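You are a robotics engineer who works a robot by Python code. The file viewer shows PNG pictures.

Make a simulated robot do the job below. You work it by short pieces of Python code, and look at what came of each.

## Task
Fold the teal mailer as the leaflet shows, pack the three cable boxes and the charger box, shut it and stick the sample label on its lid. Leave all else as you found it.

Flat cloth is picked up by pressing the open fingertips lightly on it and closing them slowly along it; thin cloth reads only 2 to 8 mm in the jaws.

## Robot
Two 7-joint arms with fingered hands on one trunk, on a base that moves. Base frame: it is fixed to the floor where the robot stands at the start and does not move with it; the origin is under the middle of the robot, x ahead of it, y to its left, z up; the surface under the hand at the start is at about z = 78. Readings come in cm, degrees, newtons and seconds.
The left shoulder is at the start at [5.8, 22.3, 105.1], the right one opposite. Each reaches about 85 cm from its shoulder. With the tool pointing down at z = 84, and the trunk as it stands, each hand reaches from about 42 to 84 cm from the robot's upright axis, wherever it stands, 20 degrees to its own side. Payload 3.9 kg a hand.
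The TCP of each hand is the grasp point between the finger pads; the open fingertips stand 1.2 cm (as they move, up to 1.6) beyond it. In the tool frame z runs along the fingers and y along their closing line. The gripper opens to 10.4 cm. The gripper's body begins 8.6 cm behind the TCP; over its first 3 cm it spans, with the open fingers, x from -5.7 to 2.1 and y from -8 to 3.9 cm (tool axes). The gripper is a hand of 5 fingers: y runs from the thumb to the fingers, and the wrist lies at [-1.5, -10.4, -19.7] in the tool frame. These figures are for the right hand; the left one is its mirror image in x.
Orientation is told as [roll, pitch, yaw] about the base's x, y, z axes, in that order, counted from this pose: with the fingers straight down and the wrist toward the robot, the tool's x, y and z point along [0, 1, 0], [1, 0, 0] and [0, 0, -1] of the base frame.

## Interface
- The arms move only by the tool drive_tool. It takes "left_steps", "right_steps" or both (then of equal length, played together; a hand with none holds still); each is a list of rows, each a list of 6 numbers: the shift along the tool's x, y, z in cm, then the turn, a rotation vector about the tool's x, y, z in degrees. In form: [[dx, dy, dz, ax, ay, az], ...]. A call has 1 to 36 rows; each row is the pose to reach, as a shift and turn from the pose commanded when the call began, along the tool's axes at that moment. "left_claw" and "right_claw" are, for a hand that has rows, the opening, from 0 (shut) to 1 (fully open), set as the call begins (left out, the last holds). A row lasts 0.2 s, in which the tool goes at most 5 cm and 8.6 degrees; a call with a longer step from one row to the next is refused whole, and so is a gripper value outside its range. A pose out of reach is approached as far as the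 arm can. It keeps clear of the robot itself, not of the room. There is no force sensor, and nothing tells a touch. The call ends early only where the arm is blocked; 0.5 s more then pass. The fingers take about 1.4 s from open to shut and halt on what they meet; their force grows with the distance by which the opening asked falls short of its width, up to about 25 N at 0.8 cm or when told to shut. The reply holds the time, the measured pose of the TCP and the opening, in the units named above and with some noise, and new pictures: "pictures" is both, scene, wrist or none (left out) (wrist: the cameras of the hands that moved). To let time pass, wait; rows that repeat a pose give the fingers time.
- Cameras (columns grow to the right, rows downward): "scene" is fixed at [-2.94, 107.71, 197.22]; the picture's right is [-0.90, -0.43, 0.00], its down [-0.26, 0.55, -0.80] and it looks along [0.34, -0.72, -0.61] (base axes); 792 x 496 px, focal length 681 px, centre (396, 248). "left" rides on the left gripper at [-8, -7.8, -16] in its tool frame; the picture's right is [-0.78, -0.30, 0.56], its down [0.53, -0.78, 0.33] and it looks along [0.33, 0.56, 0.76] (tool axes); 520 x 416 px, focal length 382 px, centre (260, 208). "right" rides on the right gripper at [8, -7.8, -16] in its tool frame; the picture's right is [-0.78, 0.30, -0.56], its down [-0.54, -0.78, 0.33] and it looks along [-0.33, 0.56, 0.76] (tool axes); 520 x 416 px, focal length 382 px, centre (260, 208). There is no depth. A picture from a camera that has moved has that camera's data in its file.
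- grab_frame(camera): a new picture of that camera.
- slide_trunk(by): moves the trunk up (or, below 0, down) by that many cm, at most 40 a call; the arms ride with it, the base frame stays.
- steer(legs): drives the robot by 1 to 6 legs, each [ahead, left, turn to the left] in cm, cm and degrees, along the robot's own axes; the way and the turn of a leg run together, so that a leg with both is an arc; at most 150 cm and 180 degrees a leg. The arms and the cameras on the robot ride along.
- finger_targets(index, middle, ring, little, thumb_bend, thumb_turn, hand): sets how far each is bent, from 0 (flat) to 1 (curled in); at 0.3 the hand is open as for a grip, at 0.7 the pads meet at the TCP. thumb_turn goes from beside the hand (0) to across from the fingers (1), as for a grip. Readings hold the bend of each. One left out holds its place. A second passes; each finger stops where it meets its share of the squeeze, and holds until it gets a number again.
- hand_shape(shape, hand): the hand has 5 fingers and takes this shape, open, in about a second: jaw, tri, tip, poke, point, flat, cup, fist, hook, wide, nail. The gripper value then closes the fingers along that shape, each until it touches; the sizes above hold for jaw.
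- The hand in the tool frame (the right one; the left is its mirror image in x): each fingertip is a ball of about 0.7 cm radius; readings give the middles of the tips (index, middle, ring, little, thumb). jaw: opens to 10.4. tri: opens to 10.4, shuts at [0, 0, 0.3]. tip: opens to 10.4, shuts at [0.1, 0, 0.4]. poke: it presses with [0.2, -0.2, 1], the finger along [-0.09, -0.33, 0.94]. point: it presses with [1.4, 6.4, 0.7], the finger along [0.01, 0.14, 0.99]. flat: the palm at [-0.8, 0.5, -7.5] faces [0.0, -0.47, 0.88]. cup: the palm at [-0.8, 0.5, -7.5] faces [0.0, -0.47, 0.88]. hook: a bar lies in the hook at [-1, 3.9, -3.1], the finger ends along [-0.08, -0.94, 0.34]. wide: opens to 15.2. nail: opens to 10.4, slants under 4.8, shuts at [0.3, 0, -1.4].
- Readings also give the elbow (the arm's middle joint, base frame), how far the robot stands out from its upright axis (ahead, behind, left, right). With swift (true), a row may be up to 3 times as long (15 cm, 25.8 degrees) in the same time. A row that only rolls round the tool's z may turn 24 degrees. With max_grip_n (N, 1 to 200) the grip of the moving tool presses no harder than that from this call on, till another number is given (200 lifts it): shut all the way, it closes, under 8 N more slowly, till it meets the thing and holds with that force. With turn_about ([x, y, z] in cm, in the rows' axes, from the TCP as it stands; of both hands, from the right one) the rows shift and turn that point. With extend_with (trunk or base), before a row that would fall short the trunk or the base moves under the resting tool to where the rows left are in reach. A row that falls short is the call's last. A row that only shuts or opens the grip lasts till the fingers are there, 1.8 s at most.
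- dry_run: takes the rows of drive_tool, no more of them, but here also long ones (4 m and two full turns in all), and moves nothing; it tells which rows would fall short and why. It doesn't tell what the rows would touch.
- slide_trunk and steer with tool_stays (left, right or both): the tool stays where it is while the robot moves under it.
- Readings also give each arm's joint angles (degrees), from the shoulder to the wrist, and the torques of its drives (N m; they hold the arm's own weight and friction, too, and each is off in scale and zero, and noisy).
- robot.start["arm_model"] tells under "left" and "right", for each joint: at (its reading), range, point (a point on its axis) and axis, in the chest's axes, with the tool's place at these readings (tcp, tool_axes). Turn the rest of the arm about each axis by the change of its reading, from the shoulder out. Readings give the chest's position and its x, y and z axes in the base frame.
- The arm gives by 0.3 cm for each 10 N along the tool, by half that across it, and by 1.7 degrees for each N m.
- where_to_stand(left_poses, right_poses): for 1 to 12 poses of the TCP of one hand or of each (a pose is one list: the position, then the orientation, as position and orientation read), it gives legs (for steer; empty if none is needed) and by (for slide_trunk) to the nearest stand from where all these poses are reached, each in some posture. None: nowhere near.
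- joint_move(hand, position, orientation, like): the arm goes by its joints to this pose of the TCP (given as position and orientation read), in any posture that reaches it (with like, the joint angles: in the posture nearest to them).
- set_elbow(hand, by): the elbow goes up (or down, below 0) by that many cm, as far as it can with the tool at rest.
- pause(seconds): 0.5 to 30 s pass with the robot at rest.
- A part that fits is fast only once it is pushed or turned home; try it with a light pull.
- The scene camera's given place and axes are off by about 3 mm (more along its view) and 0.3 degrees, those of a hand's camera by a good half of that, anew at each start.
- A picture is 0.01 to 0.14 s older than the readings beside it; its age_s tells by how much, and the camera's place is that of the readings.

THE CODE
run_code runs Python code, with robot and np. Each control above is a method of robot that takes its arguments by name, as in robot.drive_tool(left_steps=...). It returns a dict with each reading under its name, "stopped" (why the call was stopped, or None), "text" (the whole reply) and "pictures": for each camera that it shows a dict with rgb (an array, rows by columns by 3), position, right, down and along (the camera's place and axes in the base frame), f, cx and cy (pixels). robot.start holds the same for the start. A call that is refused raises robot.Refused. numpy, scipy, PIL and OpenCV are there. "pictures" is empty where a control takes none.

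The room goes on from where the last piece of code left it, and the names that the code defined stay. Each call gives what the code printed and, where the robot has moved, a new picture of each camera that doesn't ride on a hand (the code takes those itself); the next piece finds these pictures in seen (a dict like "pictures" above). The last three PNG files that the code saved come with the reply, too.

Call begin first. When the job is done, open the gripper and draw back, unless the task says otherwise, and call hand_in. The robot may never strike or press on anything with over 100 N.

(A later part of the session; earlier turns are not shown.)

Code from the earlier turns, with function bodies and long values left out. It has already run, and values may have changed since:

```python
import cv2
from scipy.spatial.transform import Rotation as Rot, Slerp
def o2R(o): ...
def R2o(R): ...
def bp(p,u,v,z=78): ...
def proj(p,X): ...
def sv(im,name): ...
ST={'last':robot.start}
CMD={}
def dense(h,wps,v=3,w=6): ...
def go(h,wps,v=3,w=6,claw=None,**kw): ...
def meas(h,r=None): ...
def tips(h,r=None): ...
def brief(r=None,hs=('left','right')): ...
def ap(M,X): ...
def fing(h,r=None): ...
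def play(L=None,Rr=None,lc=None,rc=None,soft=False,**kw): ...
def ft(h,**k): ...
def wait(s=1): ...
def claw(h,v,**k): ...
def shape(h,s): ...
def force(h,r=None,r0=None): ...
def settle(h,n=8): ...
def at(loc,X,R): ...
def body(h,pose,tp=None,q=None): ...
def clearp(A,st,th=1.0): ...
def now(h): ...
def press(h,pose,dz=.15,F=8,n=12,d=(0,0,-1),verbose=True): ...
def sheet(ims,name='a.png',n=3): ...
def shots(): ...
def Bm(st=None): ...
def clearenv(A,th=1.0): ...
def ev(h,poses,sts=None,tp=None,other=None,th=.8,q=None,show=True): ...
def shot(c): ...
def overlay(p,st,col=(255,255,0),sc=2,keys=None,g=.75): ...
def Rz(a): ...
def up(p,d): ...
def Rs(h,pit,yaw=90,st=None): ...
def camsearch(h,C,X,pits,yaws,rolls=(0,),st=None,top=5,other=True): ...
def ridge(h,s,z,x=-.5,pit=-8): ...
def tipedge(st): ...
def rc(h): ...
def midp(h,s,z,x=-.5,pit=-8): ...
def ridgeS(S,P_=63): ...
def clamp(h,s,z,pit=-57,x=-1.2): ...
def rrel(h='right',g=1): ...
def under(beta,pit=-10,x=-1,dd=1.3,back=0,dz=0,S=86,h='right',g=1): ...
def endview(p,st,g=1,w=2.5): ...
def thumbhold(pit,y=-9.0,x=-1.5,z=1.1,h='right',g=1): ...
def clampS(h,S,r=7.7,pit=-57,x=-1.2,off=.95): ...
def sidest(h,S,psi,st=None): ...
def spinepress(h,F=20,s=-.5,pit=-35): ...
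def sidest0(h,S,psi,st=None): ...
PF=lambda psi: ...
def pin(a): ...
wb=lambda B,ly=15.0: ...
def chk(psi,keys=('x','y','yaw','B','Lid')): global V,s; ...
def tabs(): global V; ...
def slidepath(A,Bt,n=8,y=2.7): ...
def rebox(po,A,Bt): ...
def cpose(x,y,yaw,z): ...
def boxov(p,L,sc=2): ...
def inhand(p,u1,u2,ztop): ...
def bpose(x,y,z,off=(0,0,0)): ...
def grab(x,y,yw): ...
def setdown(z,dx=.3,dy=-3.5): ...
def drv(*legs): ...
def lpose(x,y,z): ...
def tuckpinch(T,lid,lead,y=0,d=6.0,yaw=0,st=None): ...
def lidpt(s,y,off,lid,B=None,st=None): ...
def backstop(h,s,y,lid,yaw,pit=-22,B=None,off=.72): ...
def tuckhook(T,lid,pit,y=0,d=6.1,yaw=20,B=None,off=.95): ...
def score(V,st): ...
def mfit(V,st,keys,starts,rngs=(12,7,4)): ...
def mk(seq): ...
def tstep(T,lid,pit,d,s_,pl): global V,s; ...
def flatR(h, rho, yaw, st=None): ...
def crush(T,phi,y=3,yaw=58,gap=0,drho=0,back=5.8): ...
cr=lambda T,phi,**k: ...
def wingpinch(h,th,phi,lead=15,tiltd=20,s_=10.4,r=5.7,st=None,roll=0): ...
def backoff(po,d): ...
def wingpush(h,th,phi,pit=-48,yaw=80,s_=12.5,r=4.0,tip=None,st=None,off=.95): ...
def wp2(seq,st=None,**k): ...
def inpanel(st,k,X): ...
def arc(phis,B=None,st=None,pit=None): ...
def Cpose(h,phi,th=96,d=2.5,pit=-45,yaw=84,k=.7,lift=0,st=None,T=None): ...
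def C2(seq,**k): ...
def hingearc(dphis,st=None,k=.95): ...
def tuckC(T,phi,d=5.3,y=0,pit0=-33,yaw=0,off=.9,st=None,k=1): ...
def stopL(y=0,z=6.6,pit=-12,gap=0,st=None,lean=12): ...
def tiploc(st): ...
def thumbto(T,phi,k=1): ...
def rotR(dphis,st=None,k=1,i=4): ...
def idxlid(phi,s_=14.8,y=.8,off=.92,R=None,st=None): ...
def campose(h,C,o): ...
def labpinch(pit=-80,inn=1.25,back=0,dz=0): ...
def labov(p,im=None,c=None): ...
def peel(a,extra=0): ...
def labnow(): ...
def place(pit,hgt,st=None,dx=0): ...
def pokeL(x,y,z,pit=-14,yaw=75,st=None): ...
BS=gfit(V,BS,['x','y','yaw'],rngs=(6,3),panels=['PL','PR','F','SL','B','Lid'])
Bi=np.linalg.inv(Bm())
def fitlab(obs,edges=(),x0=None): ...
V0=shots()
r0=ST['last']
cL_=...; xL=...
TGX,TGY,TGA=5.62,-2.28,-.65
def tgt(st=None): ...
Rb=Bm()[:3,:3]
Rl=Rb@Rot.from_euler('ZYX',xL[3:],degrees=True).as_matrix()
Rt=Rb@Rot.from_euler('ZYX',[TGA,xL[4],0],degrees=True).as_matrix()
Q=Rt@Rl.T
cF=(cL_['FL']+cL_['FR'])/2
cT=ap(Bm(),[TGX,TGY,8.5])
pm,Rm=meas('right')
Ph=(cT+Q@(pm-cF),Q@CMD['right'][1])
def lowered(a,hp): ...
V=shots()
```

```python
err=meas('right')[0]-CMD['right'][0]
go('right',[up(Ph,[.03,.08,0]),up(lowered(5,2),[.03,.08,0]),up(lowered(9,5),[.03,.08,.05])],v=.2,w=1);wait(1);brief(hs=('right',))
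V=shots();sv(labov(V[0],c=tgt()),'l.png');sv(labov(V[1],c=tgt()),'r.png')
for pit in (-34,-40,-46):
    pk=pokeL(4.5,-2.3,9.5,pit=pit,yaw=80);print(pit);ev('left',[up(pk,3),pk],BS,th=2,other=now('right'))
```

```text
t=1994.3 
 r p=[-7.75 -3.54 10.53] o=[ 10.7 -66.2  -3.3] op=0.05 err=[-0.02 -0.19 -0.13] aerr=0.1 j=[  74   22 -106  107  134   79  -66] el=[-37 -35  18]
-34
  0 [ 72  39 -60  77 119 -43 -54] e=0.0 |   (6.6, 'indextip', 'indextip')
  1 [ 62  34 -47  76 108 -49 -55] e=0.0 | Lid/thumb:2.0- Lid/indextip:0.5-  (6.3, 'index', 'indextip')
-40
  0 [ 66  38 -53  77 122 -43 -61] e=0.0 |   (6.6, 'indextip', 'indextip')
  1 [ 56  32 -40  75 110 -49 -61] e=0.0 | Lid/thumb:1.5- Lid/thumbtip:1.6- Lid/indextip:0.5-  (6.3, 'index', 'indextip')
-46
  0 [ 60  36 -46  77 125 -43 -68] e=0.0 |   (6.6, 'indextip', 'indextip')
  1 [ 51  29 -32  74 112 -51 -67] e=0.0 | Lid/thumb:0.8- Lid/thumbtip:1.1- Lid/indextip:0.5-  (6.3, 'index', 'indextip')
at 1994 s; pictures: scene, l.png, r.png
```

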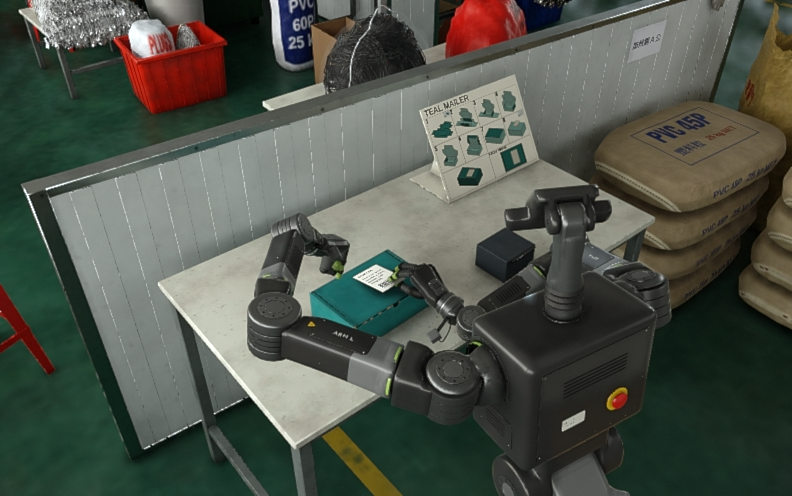

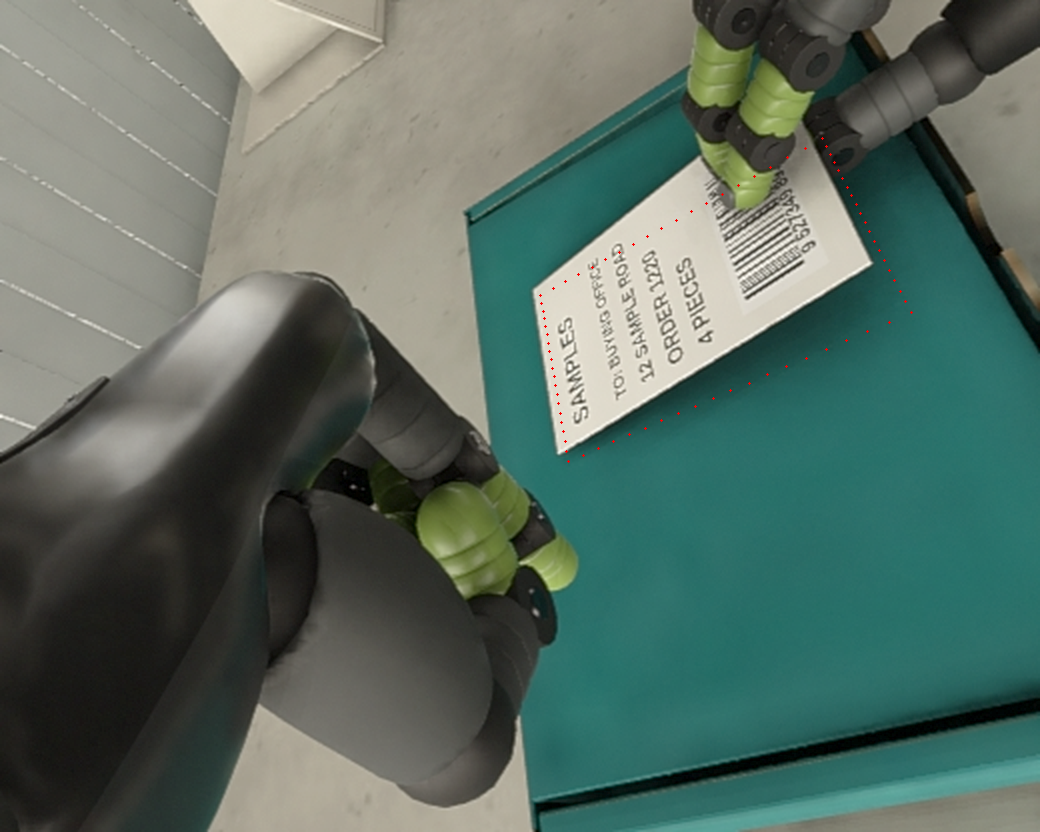

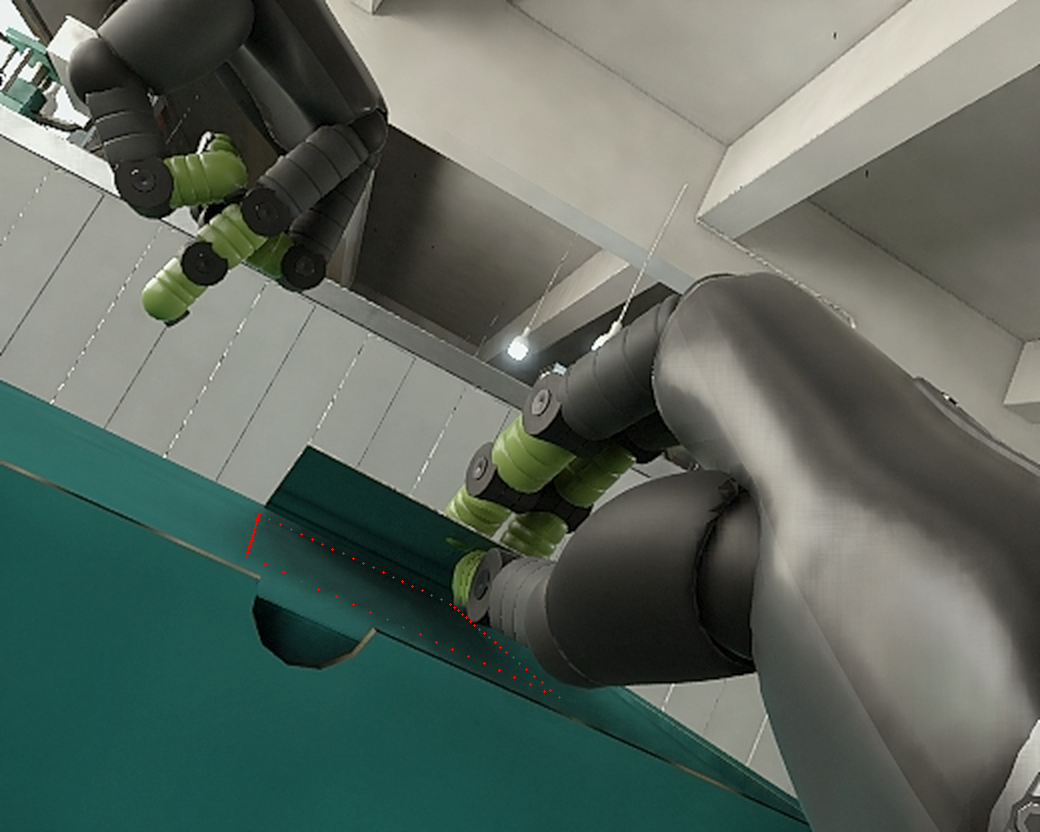

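```python
xL,cL_=fitlab([(V[0],'FL',(558,454)),(V[0],'FR',(533,292)),(V[0],'NL',(873,264)),(V[1],'FL',(264,508)),(V[1],'NL',(308,446))],[(V[0],'FR','NR',(700,157)),(V[0],'NL','NR',(808,130)),(V[1],'NL','NR',(500,545))])
print({k:np.round(ap(Bi,v),2).tolist() for k,v in cL_.items()});print('thumb',ap(Bi,tips('right')[4]))
pk=pokeL(4.6,-2.4,9.55,pit=-42,yaw=80)
go('left',[up(pk,[.3,3,4]),up(pk,1.0)],v=.8,w=3);wait(.5);err=meas('left')[0]-CMD['left'][0];print(err)
pk=up(pk,-err*[.7,.7,0])
f=press('left',up(pk,.25),dz=.1,F=3,n=9);fing('left')
V=shots();sv(labov(V[0],c=tgt()),'l.png');sv(labov(V[1],c=tgt()),'r.png')
```

```text
centre [ 0.14 -2.33  9.84] yaw,pitch,roll [-0.7 11.2  0.4] rms 1.1
{'FL': [5.81, 1.41, 8.75], 'FR': [5.7, -6.21, 8.7], 'NR': [-5.52, -6.07, 10.93], 'NL': [-5.41, 1.55, 10.98]}
thumb [-3.83 -4.04  9.93]
[-0.22  0.09 -0.02]
  0.10 [-0.05  0.03 -0.15] [ 9.55 13.15 13.41 13.91 12.62] [-0.36  1.94  0.97]
  0.20 [-0.19  0.07 -0.23] [ 9.37 12.97 13.23 13.73 12.44] [-0.31  1.56  0.76]
  0.30 [-0.15  0.05 -0.15] [ 9.35 12.95 13.21 13.71 12.42] [-0.51  1.68  0.7 ]
  0.40 [-0.01  0.24 -0.1 ] [ 9.3  12.9  13.16 13.66 12.41] [-0.51  2.07  1.53]
  0.50 [-0.05 -0.01 -0.02] [ 9.61 12.88 13.14 13.64 12.39] [-0.09  1.06  0.23]
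  0.60 [-0.05 -0.04  0.13] [ 9.53 12.93 13.19 13.69 12.44] [-0.23  1.42  1.16]
  0.70 [-0.04  0.03  0.13] [ 9.31 12.82 13.09 13.58 12.34] [ 0.65 -0.4   2.83]
  0.80 [-0.07 -0.01  0.23] [ 9.31 12.82 13.08 13.58 12.34] [0.3  0.41 4.19]
left poke op 0.01 bend [0.71, 0.93, 0.95, 0.96, 1.0, 1.0] tips [[-0.14, 0.0, 0.28], [0.9, -0.37, -4.79], [2.48, -0.76, -5.51], [3.63, -0.76, -6.19], [-0.58, -0.37, -4.13]]
at 2005 s; pictures: scene, l.png, r.png
```

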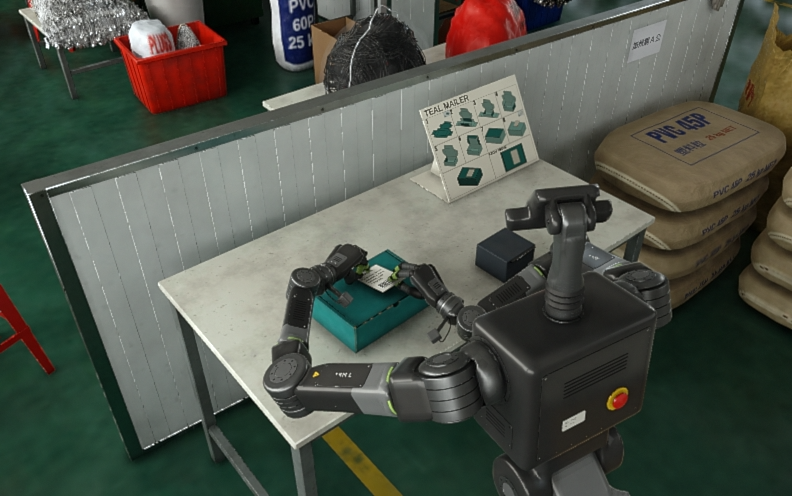

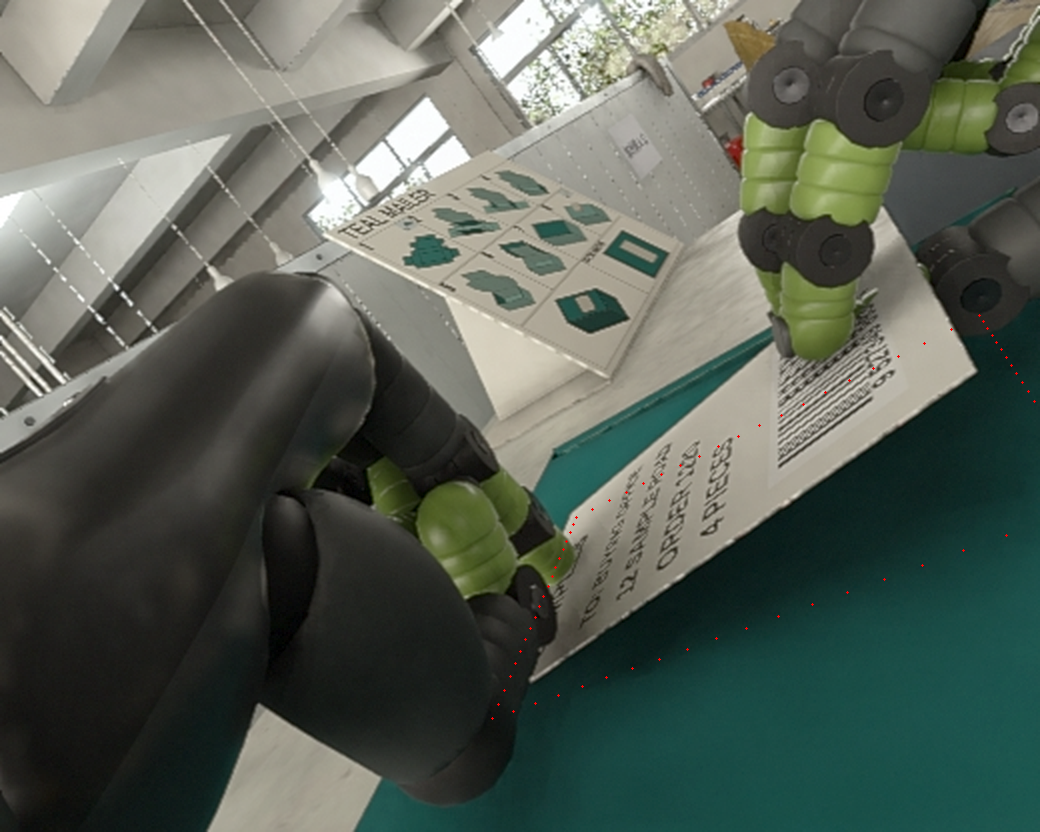

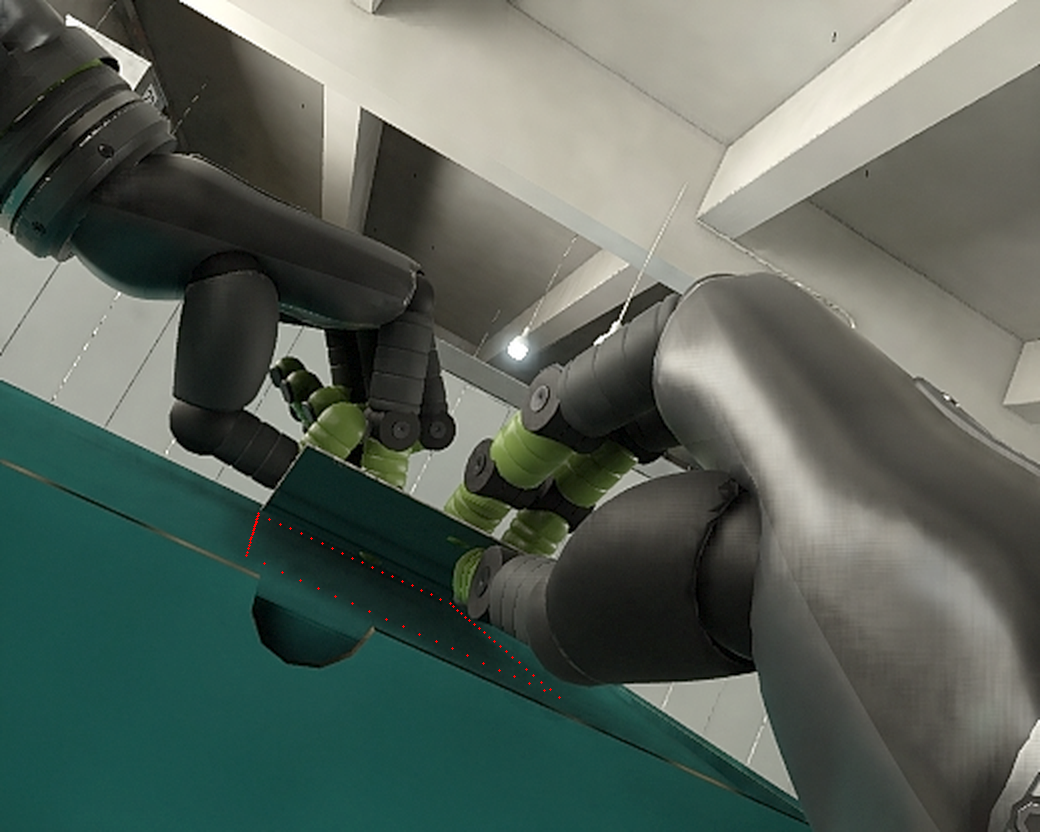

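```python
def pair(V): return [cv2.resize(labov(V[0],c=tgt())[150:760,380:1040],None,fx=.85,fy=.85),cv2.resize(labov(V[1],c=tgt())[222:832,100:760],None,fx=.85,fy=.85)]
ft('right',index=.6,middle=.6);settle('right');Va=[shot('left'),shot('right')]
p,R=CMD['right'];go('right',[(p+[-.5,0,0],R)],v=.1);Vb=[shot('left'),shot('right')]
print(force('left',None,ST['r0left']),tips('left')[0],tips('right')[4])
sheet(pair(Va)+pair(Vb),'a.png',2)
```

```text
[-0.22  2.1   2.78] [ 0.98 -2.34  9.24] [-8.23 -3.44 10.02]
at 2009 s; pictures: scene, a.png
```

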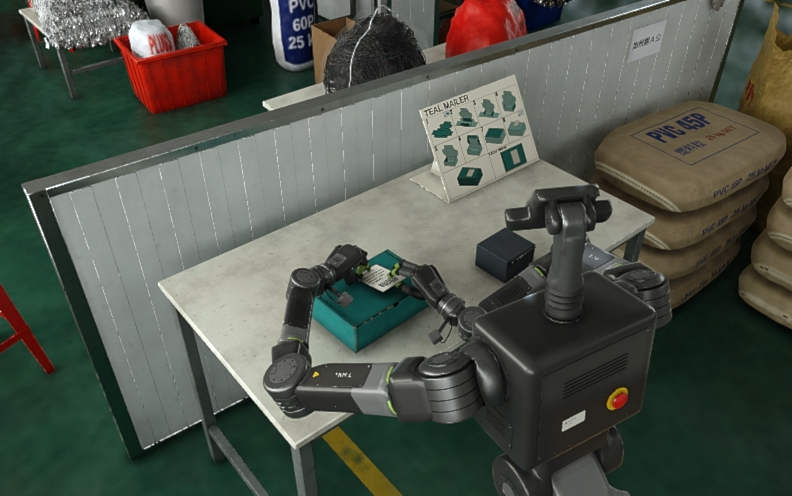

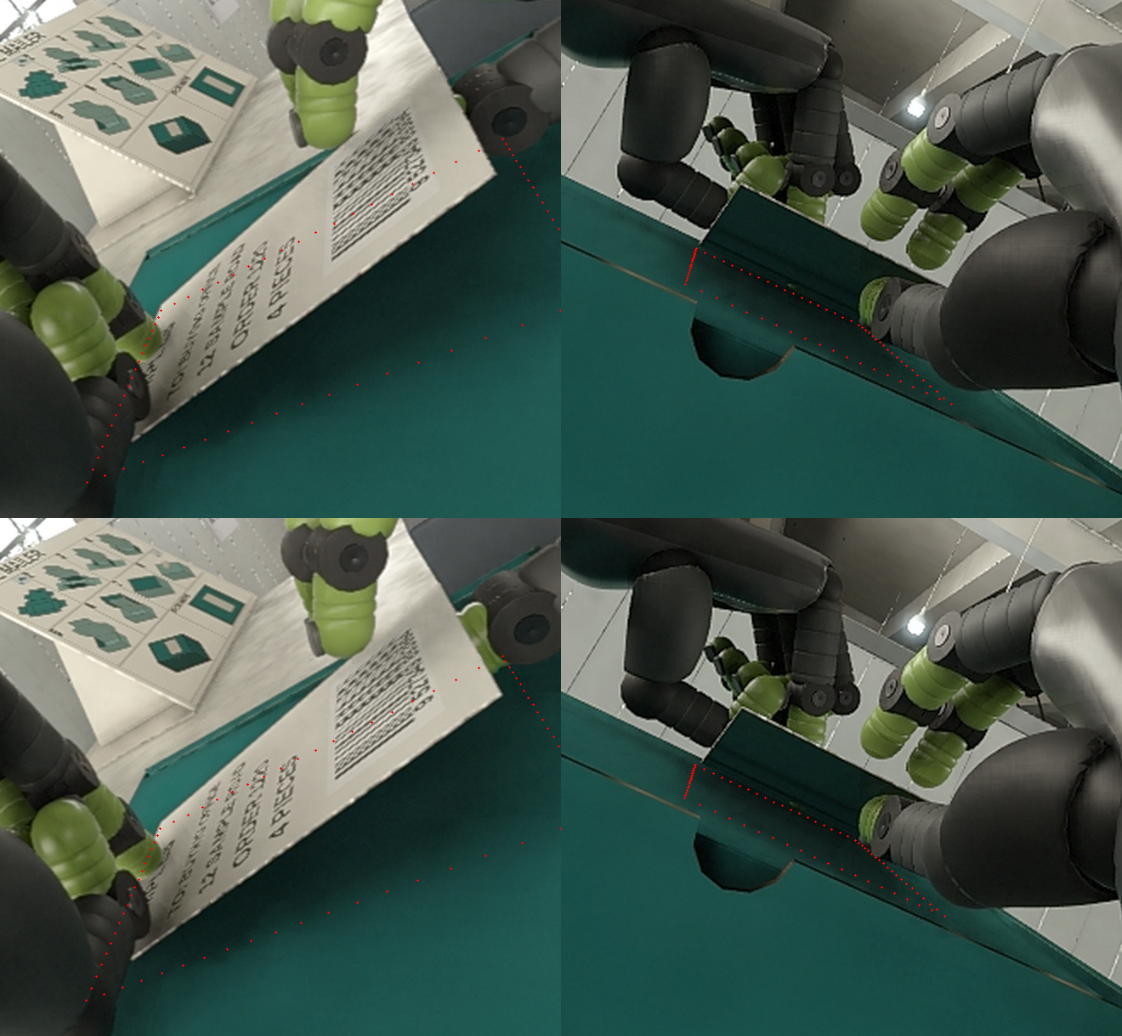

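```python
p,R=CMD['right'];go('right',[(p+[-.8,0,-.05],R)],v=.1);Va=[shot('left'),shot('right')]
print(force('left',None,ST['r0left']),tips('left')[0],tips('right')[4])
go('right',[(p+[-2.4,0,-.05],R)],v=.1);wait(.5);Vb=[shot('left'),shot('right')]
print(force('left',None,ST['r0left']),tips('left')[0],tips('right')[4])
sheet(pair(Va)+pair(Vb),'a.png',2)
```

```text
[0.02 1.4  3.66] [ 1.18 -2.52  9.24] [-8.94 -3.43 10.01]
[-0.21  0.38  0.97] [ 0.97 -2.44  9.09] [-10.51  -3.47  10.07]
at 2015 s; pictures: scene, a.png
```

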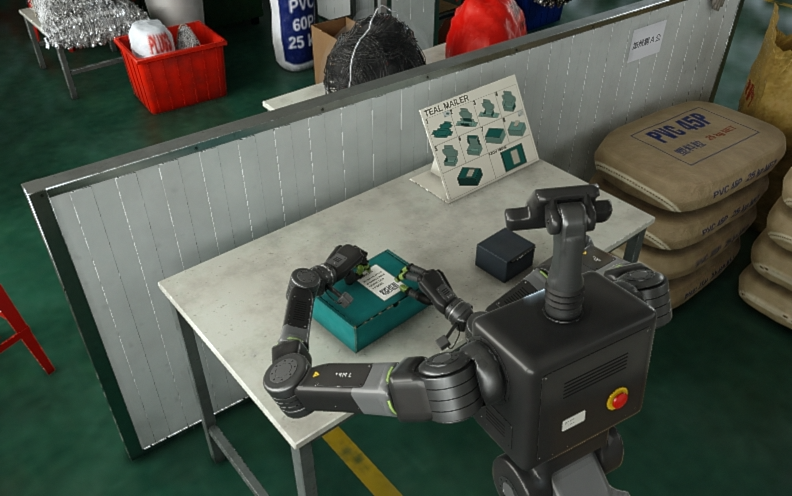

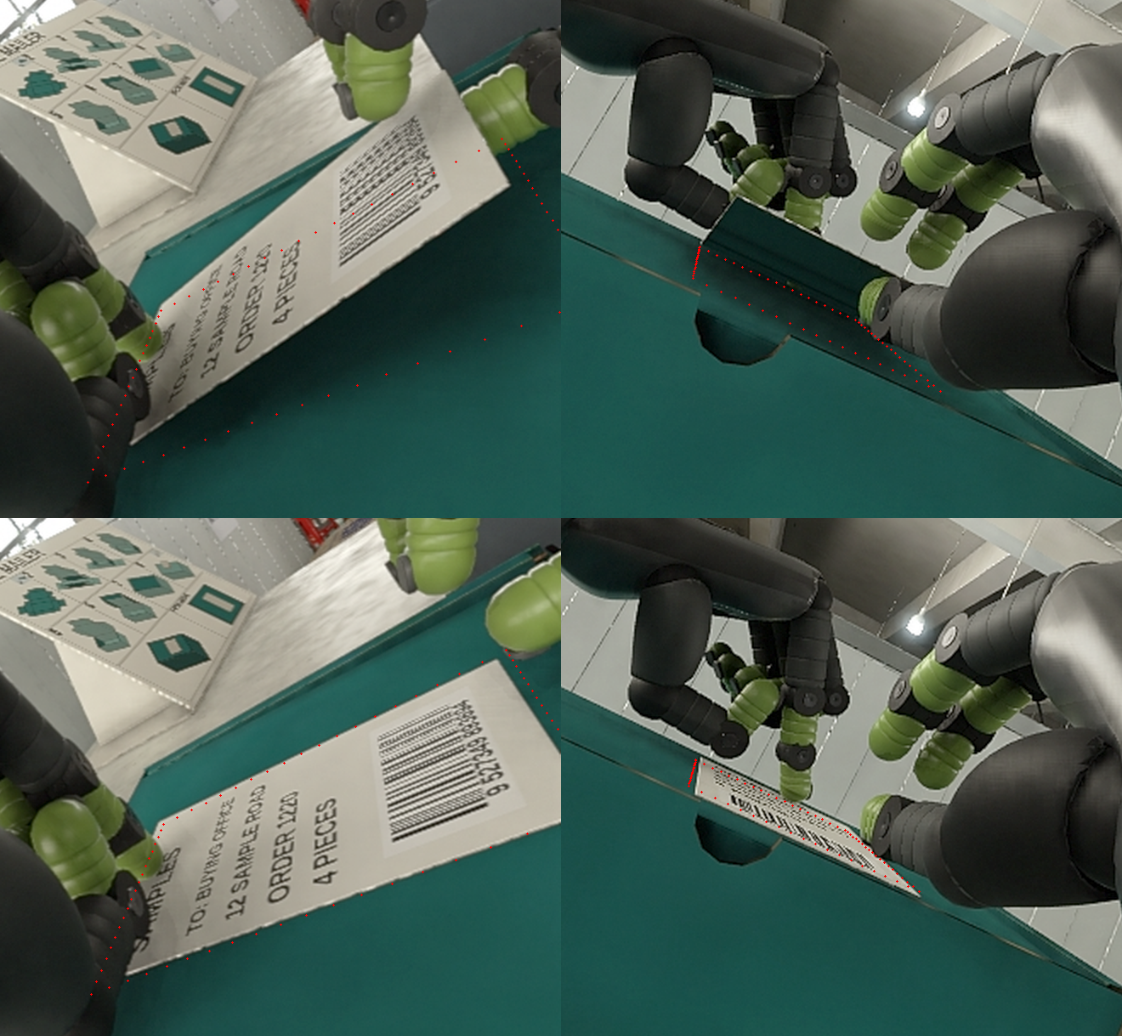

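```python
p,R=CMD['right'];go('right',[(p+[-2,0,2],R),(p+[-5,-6,8],R)],v=1)
r0=ST['r0left'];p,R=CMD['left']
for i in range(1,9):
    go('left',[(p+[0,0,-.12*i],R)]);f=force('left',None,r0);print(i,np.round(tips('left')[0],2),np.round(f,1))
    if f[2]>8: break
wait(1.5);ZP=CMD['left'][0][2]+(CMD['left'][1]@[-.3,-.23,.18])[2];print('tip aim z',ZP)
go('left',[up(CMD['left'],2)],v=.5)
go('left',[campose('left',[-9,15,29],[0,-4,-80])],v=1,w=4);V=shots();sv(labov(V[0],c=tgt()),'l.png')
```

```text
1 [ 0.9  -2.26  9.02] [0.4 0.1 1.9]
2 [ 1.07 -2.42  8.96] [-0.2  2.9  3.8]
3 [ 1.06 -2.4   8.94] [0.2 0.7 4.6]
4 [ 1.11 -2.44  8.96] [-1.   2.9  6.9]
5 [ 1.06 -2.39  8.97] [-0.8  1.   6.6]
6 [ 1.06 -2.43  8.95] [-1.4  2.8  9.2]
tip aim z 8.279999999999998
at 2027 s; pictures: scene, l.png
```

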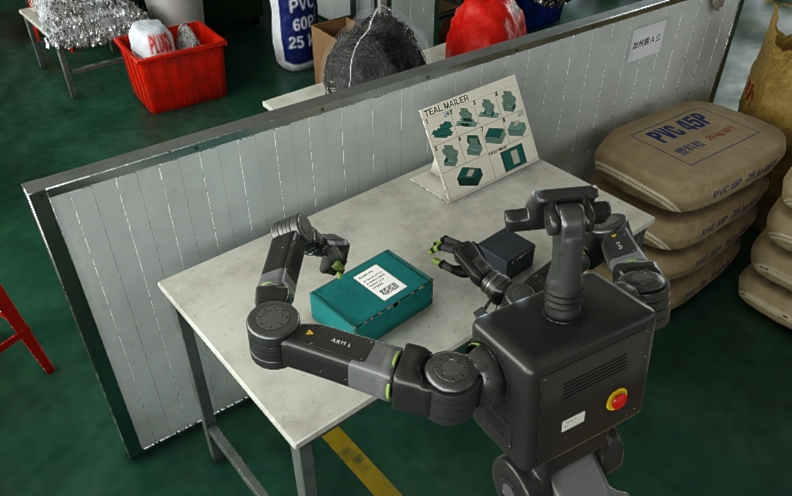

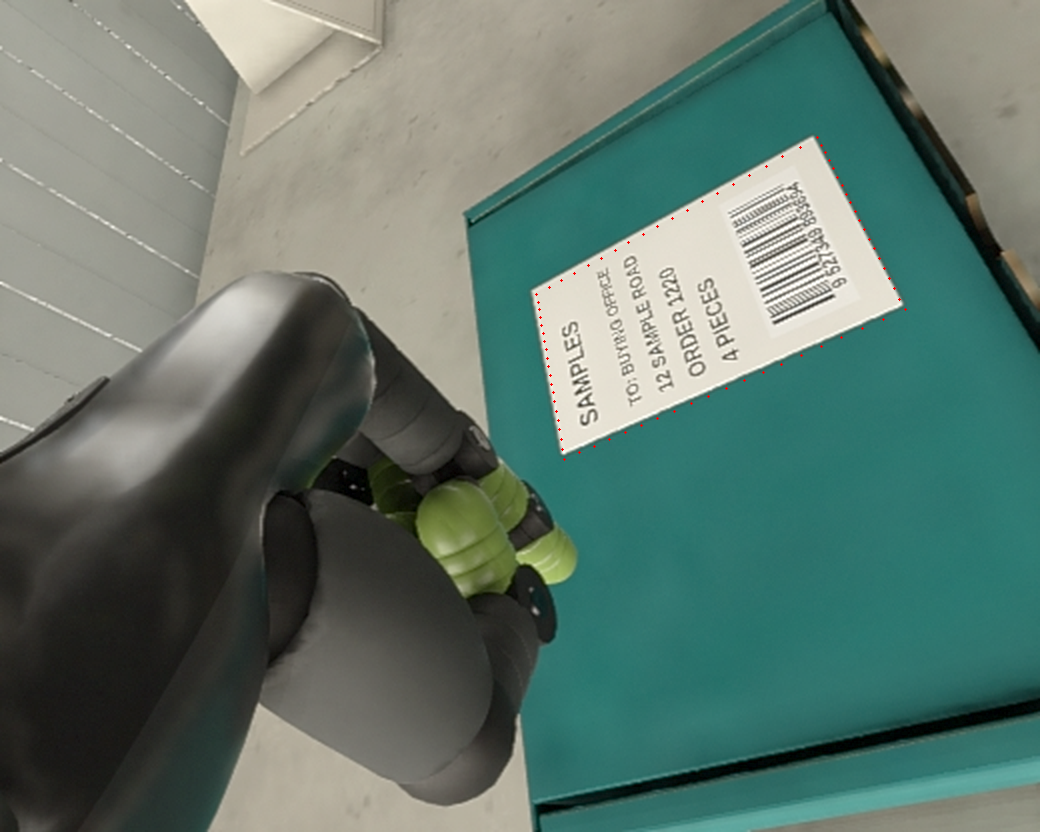

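```python
TIP0=np.array([-.3,-.23,.18])
def dabp(x,y,z): return at(TIP0,ap(Bm(),[x,y,z]),Rs('left',-36,80))
pts=[(0,0),(2.4,0),(-2.4,0),(-4.8,0),(-4.8,2.9),(-2.4,2.9),(0,2.9),(2.4,2.9),(4.8,2.9),(4.8,0),(4.8,-2.9),(2.4,-2.9),(0,-2.9),(-2.4,-2.9),(-4.8,-2.9)]
ev('left',[dabp(x,y-2.35,8.8) for x,y in (pts[4],pts[8],pts[10],pts[14])],BS,th=1.2,other=now('right'))
go('left',[dabp(0,-1,13)],v=1,w=4)
for x,y in pts:
    z=8.28+.028*(x-4.6)
    go('left',[dabp(x+.05,y-2.35,10.3)],v=1);r0=go('left',[dabp(x+.05,y-2.35,9.5)],v=.4)
    go('left',[dabp(x+.05,y-2.35,z)],v=.25);wait(.8);f=force('left',None,r0);print((x,y),np.round(ap(Bi,tips('left')[0]),2),np.round(f,1))
    go('left',[dabp(x+.05,y-2.35,10.3)],v=.5)
go('left',[campose('left',[-9,15,29],[0,-4,-80])],v=1,w=4);V=shots();sv(labov(V[0],c=tgt()),'l.png')
```

```text
0 [ 60  53 -60 102 116 -31 -50] e=0.0 | Lid/indextip:-0.1-  (11.0, 'palm', 'indextip')
  1 [ 58  36 -42  76 111 -51 -59] e=0.0 | Lid/thumb:1.1- Lid/thumbtip:1.2- Lid/indextip:-0.2-  (17.0, 'palm', 'indextip')
  2 [ 58  27 -39  74 100 -52 -54] e=0.0 | Lid/thumb:1.1- Lid/thumbtip:1.2- Lid/indextip:-0.2-  (14.1, 'palm', 'indextip')
  3 [ 48  35 -40 100  89 -44 -36] e=0.0 | Lid/indextip:-0.1-  (6.2, 'palm', 'indextip')
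(0, 0) [ 0.04 -2.8   8.73] [-0.6  1.5  8.9]
(2.4, 0) [ 2.56 -2.73  9.  ] [-0.2  0.8  9.4]
(-2.4, 0) [-2.12 -2.7   8.93] [-1.4  1.4 11.5]
(-4.8, 0) [-4.77 -2.73  8.74] [-1.3  2.9 10.1]
(-4.8, 2.9) [-4.69  0.07  8.67] [-2.1  1.5  9.9]
(-2.4, 2.9) [-2.42  0.36  8.66] [-1.2  1.3  9.3]
(0, 2.9) [0.14 0.14 8.91] [-0.7  2.2 10.1]
(2.4, 2.9) [2.55 0.02 8.93] [ 0.4  2.8 10.5]
(4.8, 2.9) [4.9  0.46 8.85] [-1.6  3.2  9.1]
(4.8, 0) [ 4.91 -2.93  8.96] [-1.7  1.9  9.9]
(4.8, -2.9) [ 4.95 -5.49  8.95] [-2.1  1.7  9.1]
(2.4, -2.9) [ 2.58 -5.69  8.84] [-0.8 -0.8  8.1]
(0, -2.9) [ 0.14 -5.65  8.74] [-1.2 -0.7 10.7]
(-2.4, -2.9) [-2.13 -5.51  8.67] [-1.1  1.1 10.7]
(-4.8, -2.9) [-4.65 -5.69  8.8 ] [-1.4  1.9  9.7]
at 2120 s; pictures: scene, l.png
```

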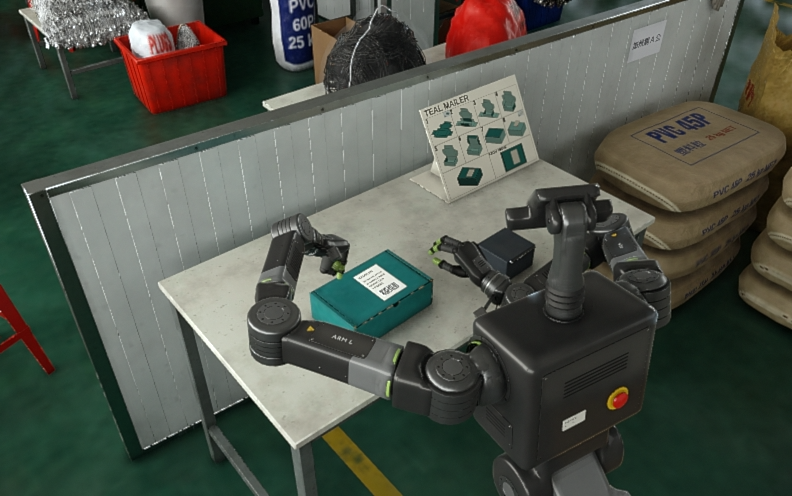

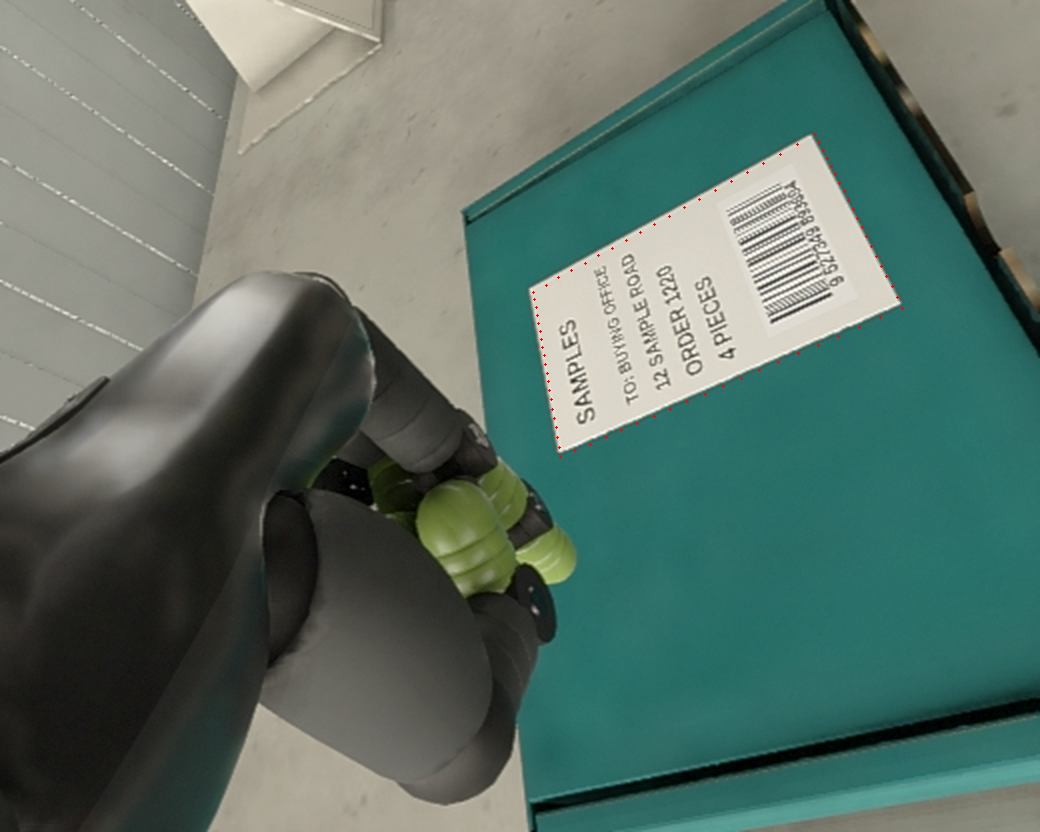

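```python
Vbefore=V[0]
claw('right',0,max_grip_n=200);settle('right')
stp=at([0,.6,.4],ap(Bm(),[-8.74-.72-.25,-2.35,6.2]),Rz(BS['yaw'])@o2R([0,-58,0]))
w=[up(stp,[-5,0,7]),up(stp,[-2,0,0]),stp]
ev('right',dense('right',w,4,8),BS,th=1.5,other=body('left',dabp(0,-2.35,9)))
```

```text
0 [ 57  33 -86 133 134  77 -93] e=0.0 |   (11.3, 'indextip', 'palm')
  1 [  43   26  -76  132  131   74 -107] e=0.0 |   (11.6, 'indextip', 'palm')
  2 [  33   18  -72  130  127   73 -116] e=0.0 |   (12.1, 'indextip', 'thumb')
  3 [  27   18  -68  124  122   64 -112] e=0.0 |   (10.4, 'indextip', 'thumb')
  4 [  23   17  -65  117  117   57 -107] e=0.0 |   (9.8, 'indextip', 'thumb')
  5 [  24   15  -63  114  119   55 -107] e=0.0 | F/middletip:0.9- F/thumbtip:0.7- F/index:1.2- F/indextip:0.4- T/middletip:1.5- T/thumbtip:1.4- T/indextip:1.0-  (8.1, 'indextip', 'thumb')
at 2126 s; pictures: scene
```

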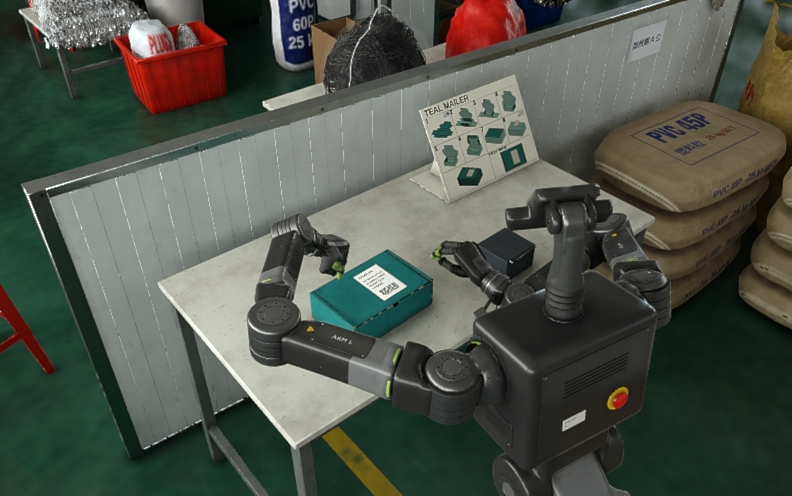

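```python
go('right',w[:2],v=1,w=3);go('right',[up(stp,[.15,0,0])],v=.3);brief(hs=('right',));print(clearenv(now('right'),3))
def dabq(x,z): return at(TIP0,ap(Bm(),[x,-2.2,z]),Rs('left',-42,80))
go('left',[dabq(3,13)],v=1,w=4);r0=go('left',[dabq(3,9.6)],v=.5)
go('left',[dabq(3,8.8)],v=.2);print(np.round(force('left',None,r0),1))
for x in (2.5,2,1.5,1.2):
    go('left',[dabq(x,8.8+.025*(x-3))],v=.15);print(x,np.round(ap(Bi,tips('left')[0]),2),np.round(force('left',None,r0),1))
go('left',[dabq(1.3,10.3)],v=.4)
go('left',[campose('left',[-9,15,29],[0,-4,-80])],v=1,w=4);wait(.5);V=shots()
a=overlay(Vbefore,None);b=overlay(V[0],None);sheet([a[:620,420:],b[:620,420:]],'a.png',2)
def corners(p):
    im=np.asarray(p['rgb']).astype(float);m=((im.min(2)>165)).astype(np.uint8)
    n,lab=cv2.connectedComponents(m);u=proj(p,ap(Bm(),[-1.3,-2.3,8.4])).astype(int);k=np.bincount(lab[u[1]-8:u[1]+8,u[0]-8:u[0]+8].ravel())[1:].argmax()+1
    c=max(cv2.findContours((lab==k).astype(np.uint8),cv2.RETR_EXTERNAL,cv2.CHAIN_APPROX_NONE)[0],key=len)[:,0]+.5
    X=np.array([ap(Bi,bp(p,x,y,8.4))[:2] for x,y in c],np.float32);return cv2.minAreaRect(X)
print(corners(Vbefore));print(corners(V[0]))
```

```text
t=2131.4 
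 r p=[-14.06  -1.97   5.83] o=[  0.  -57.9   0.7] op=0.02 err=[ 0.   -0.01 -0.07] aerr=0.1 j=[  63   19 -103  114  135   88  -83] el=[-39 -34  12]

[1.2 0.2 2.3]
2.5 [ 2.55 -2.57  8.93] [ 1.3 -0.1  3.4]
2 [ 2.15 -2.5   9.  ] [1.5 0.9 3.8]
1.5 [ 1.68 -2.41  8.79] [1.1 1.1 5. ]
1.2 [ 1.35 -2.44  8.95] [2.2 1.2 4.2]
((-0.01916980743408203, -2.4223263263702393), (7.658164978027344, 11.579365730285645), 89.13136291503906)
((-0.002750396728515625, -2.4893875122070312), (7.694298267364502, 11.62341594696045), 89.15254974365234)
at 2146 s; pictures: scene, a.png
```

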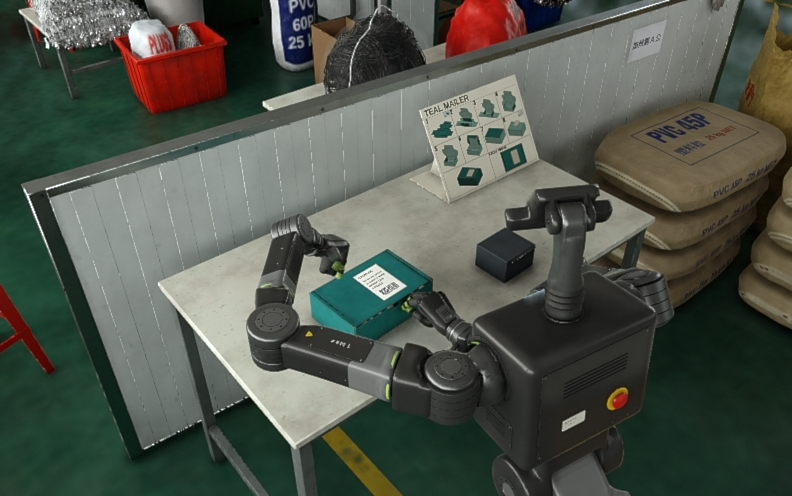

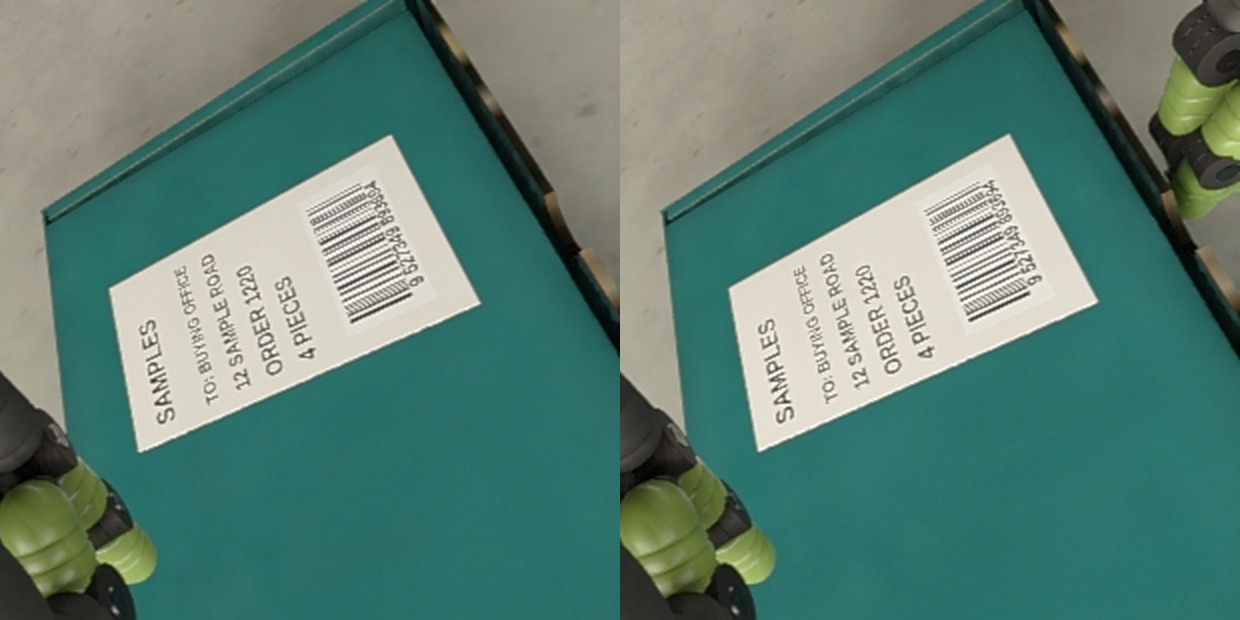

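```python
xs=[3.5,2.5,1.5,0.5,-.5,-1.5,-2.5]
def stroke(z0):
    go('left',[dabq(4.6,12)],v=1,w=4);go('left',[dabq(4.6,z0+.9)],v=.5);go('left',[dabq(4.6,z0)],v=.2);out=[]
    for x in xs: out.append(go('left',[dabq(x,z0+.027*(x-4.6))],v=.2))
    go('left',[dabq(xs[-1]+.1,11.5)],v=.5);return out
air=stroke(10.0);on=stroke(8.55)
for x,a,b in zip(xs,air,on): print(x,np.round(force('left',b,a),1),np.round(force('right',b,a),1),np.round(ap(Bi,tips('left',b)[0]),2),np.round(ap(Bi,tips('left',a)[0]),2))
go('left',[campose('left',[-9,15,29],[0,-4,-80])],v=1,w=4);wait(.5);V=shots()
b=overlay(V[0],None);sheet([overlay(Vbefore,None)[:620,420:],b[:620,420:]],'a.png',2);print(corners(Vbefore));print(corners(V[0]))
```

```text
3.5 [ 2.8 -0.4  6.2] [-0.1  0.4 -0.2] [ 3.88 -2.57  9.03] [ 3.6  -2.49  9.7 ]
2.5 [3.1 0.3 7.9] [-0.8 -0.2 -0.1] [ 2.6 -2.2  8.8] [ 2.62 -2.4   9.82]
1.5 [2.4 2.2 6.8] [-0.1 -0.4 -0.2] [ 1.82 -2.49  8.81] [ 1.47 -2.48  9.8 ]
0.5 [2.1 1.  6.8] [-0.1  0.3 -0.1] [ 0.91 -2.53  8.79] [ 0.51 -2.36  9.79]
-0.5 [ 3.7 -2.5  5.5] [-0.6  0.2 -0.1] [-0.2  -2.3   8.92] [-0.53 -2.39  9.8 ]
-1.5 [ 3.  -0.6  6.6] [-0.1  0.4  0. ] [-1.11 -2.41  8.73] [-1.35 -2.35  9.73]
-2.5 [3.  1.3 6.1] [-0.3  0.2 -0.2] [-2.08 -2.3   8.79] [-2.36 -2.38  9.8 ]
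((-0.01916980743408203, -2.4223263263702393), (7.658164978027344, 11.579365730285645), 89.13136291503906)
((0.1269850730895996, -2.6469078063964844), (7.753309726715088, 11.653244972229004), 89.3516616821289)
at 2183 s; pictures: scene, a.png
```

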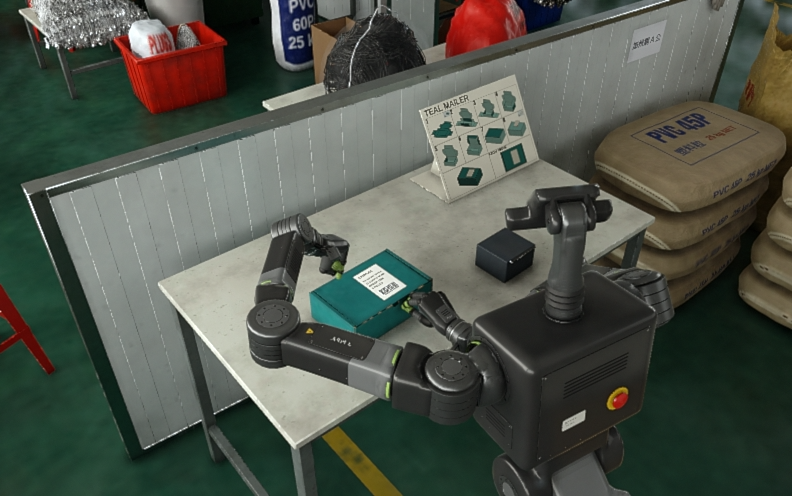

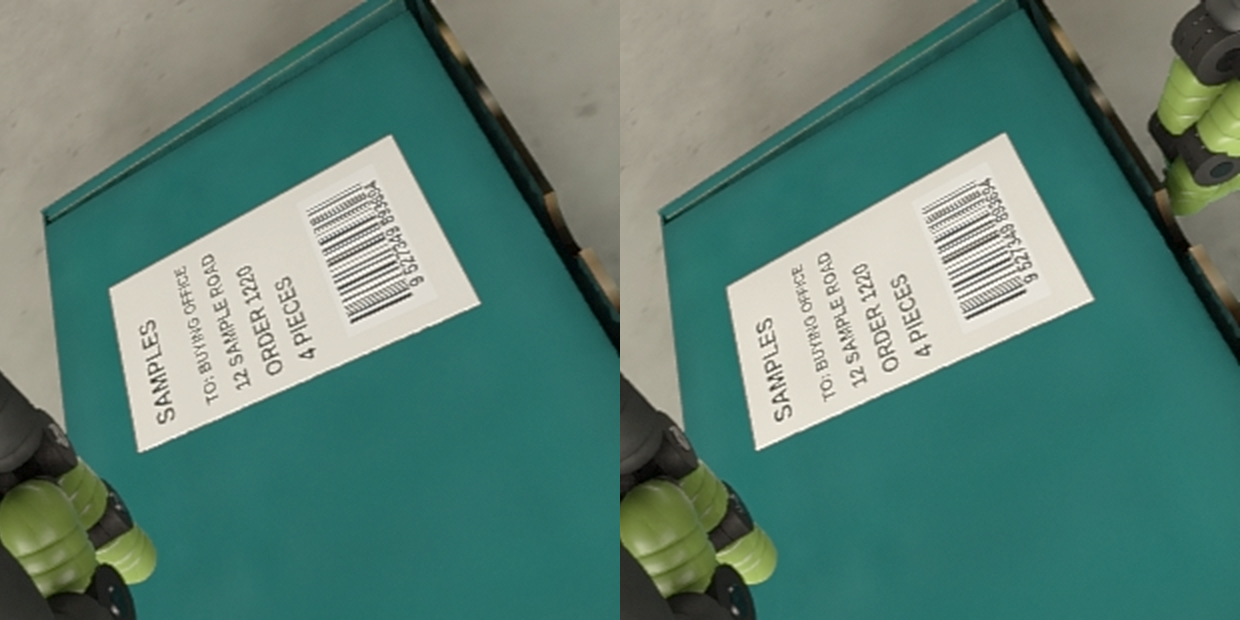

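```python
p,R=CMD['right'];go('right',[(p+[-3,0,1],R),(p+[-4,-3,9],R),(np.array([-16,-14,20.]),R)],v=1,w=3)
go('left',[up(CMD['left'],[-2,6,7])],v=1.5,w=4)
shape('left','jaw');shape('right','jaw');play([CMD['left']],[CMD['right']],1.0,1.0);settle('left');settle('right');wait(10);brief()
V=shots();S0_=robot.start['pictures']['scene']
a=np.asarray(S0_['rgb']).astype(np.uint8);b=np.asarray(V[2]['rgb']).astype(np.uint8)
sv(np.vstack([cv2.resize(x[60:400,140:680],None,fx=2,fy=2,interpolation=cv2.INTER_CUBIC) for x in (a,b)]),'a.png')
sv(overlay(V[0],None),'l.png');sv(overlay(V[1],None),'r.png')
```

```text
t=2204.7 
 l p=[-1.58 13.75 20.51] o=[  0.   -3.8 -79.9] op=9.67 err=[-0.    0.12 -0.07] aerr=0.2 j=[106  52 -90  80 120 -67 -42] el=[-26  44  35]
 r p=[-15.96 -13.99  19.89] o=[ -0.  -57.9   0.6] op=9.76 err=[ 0.04  0.01 -0.11] aerr=0.1 j=[ 77  45 -93 139 153  80 -89] el=[-45 -45  22]
at 2205 s; pictures: scene, a.png, l.png, r.png
```

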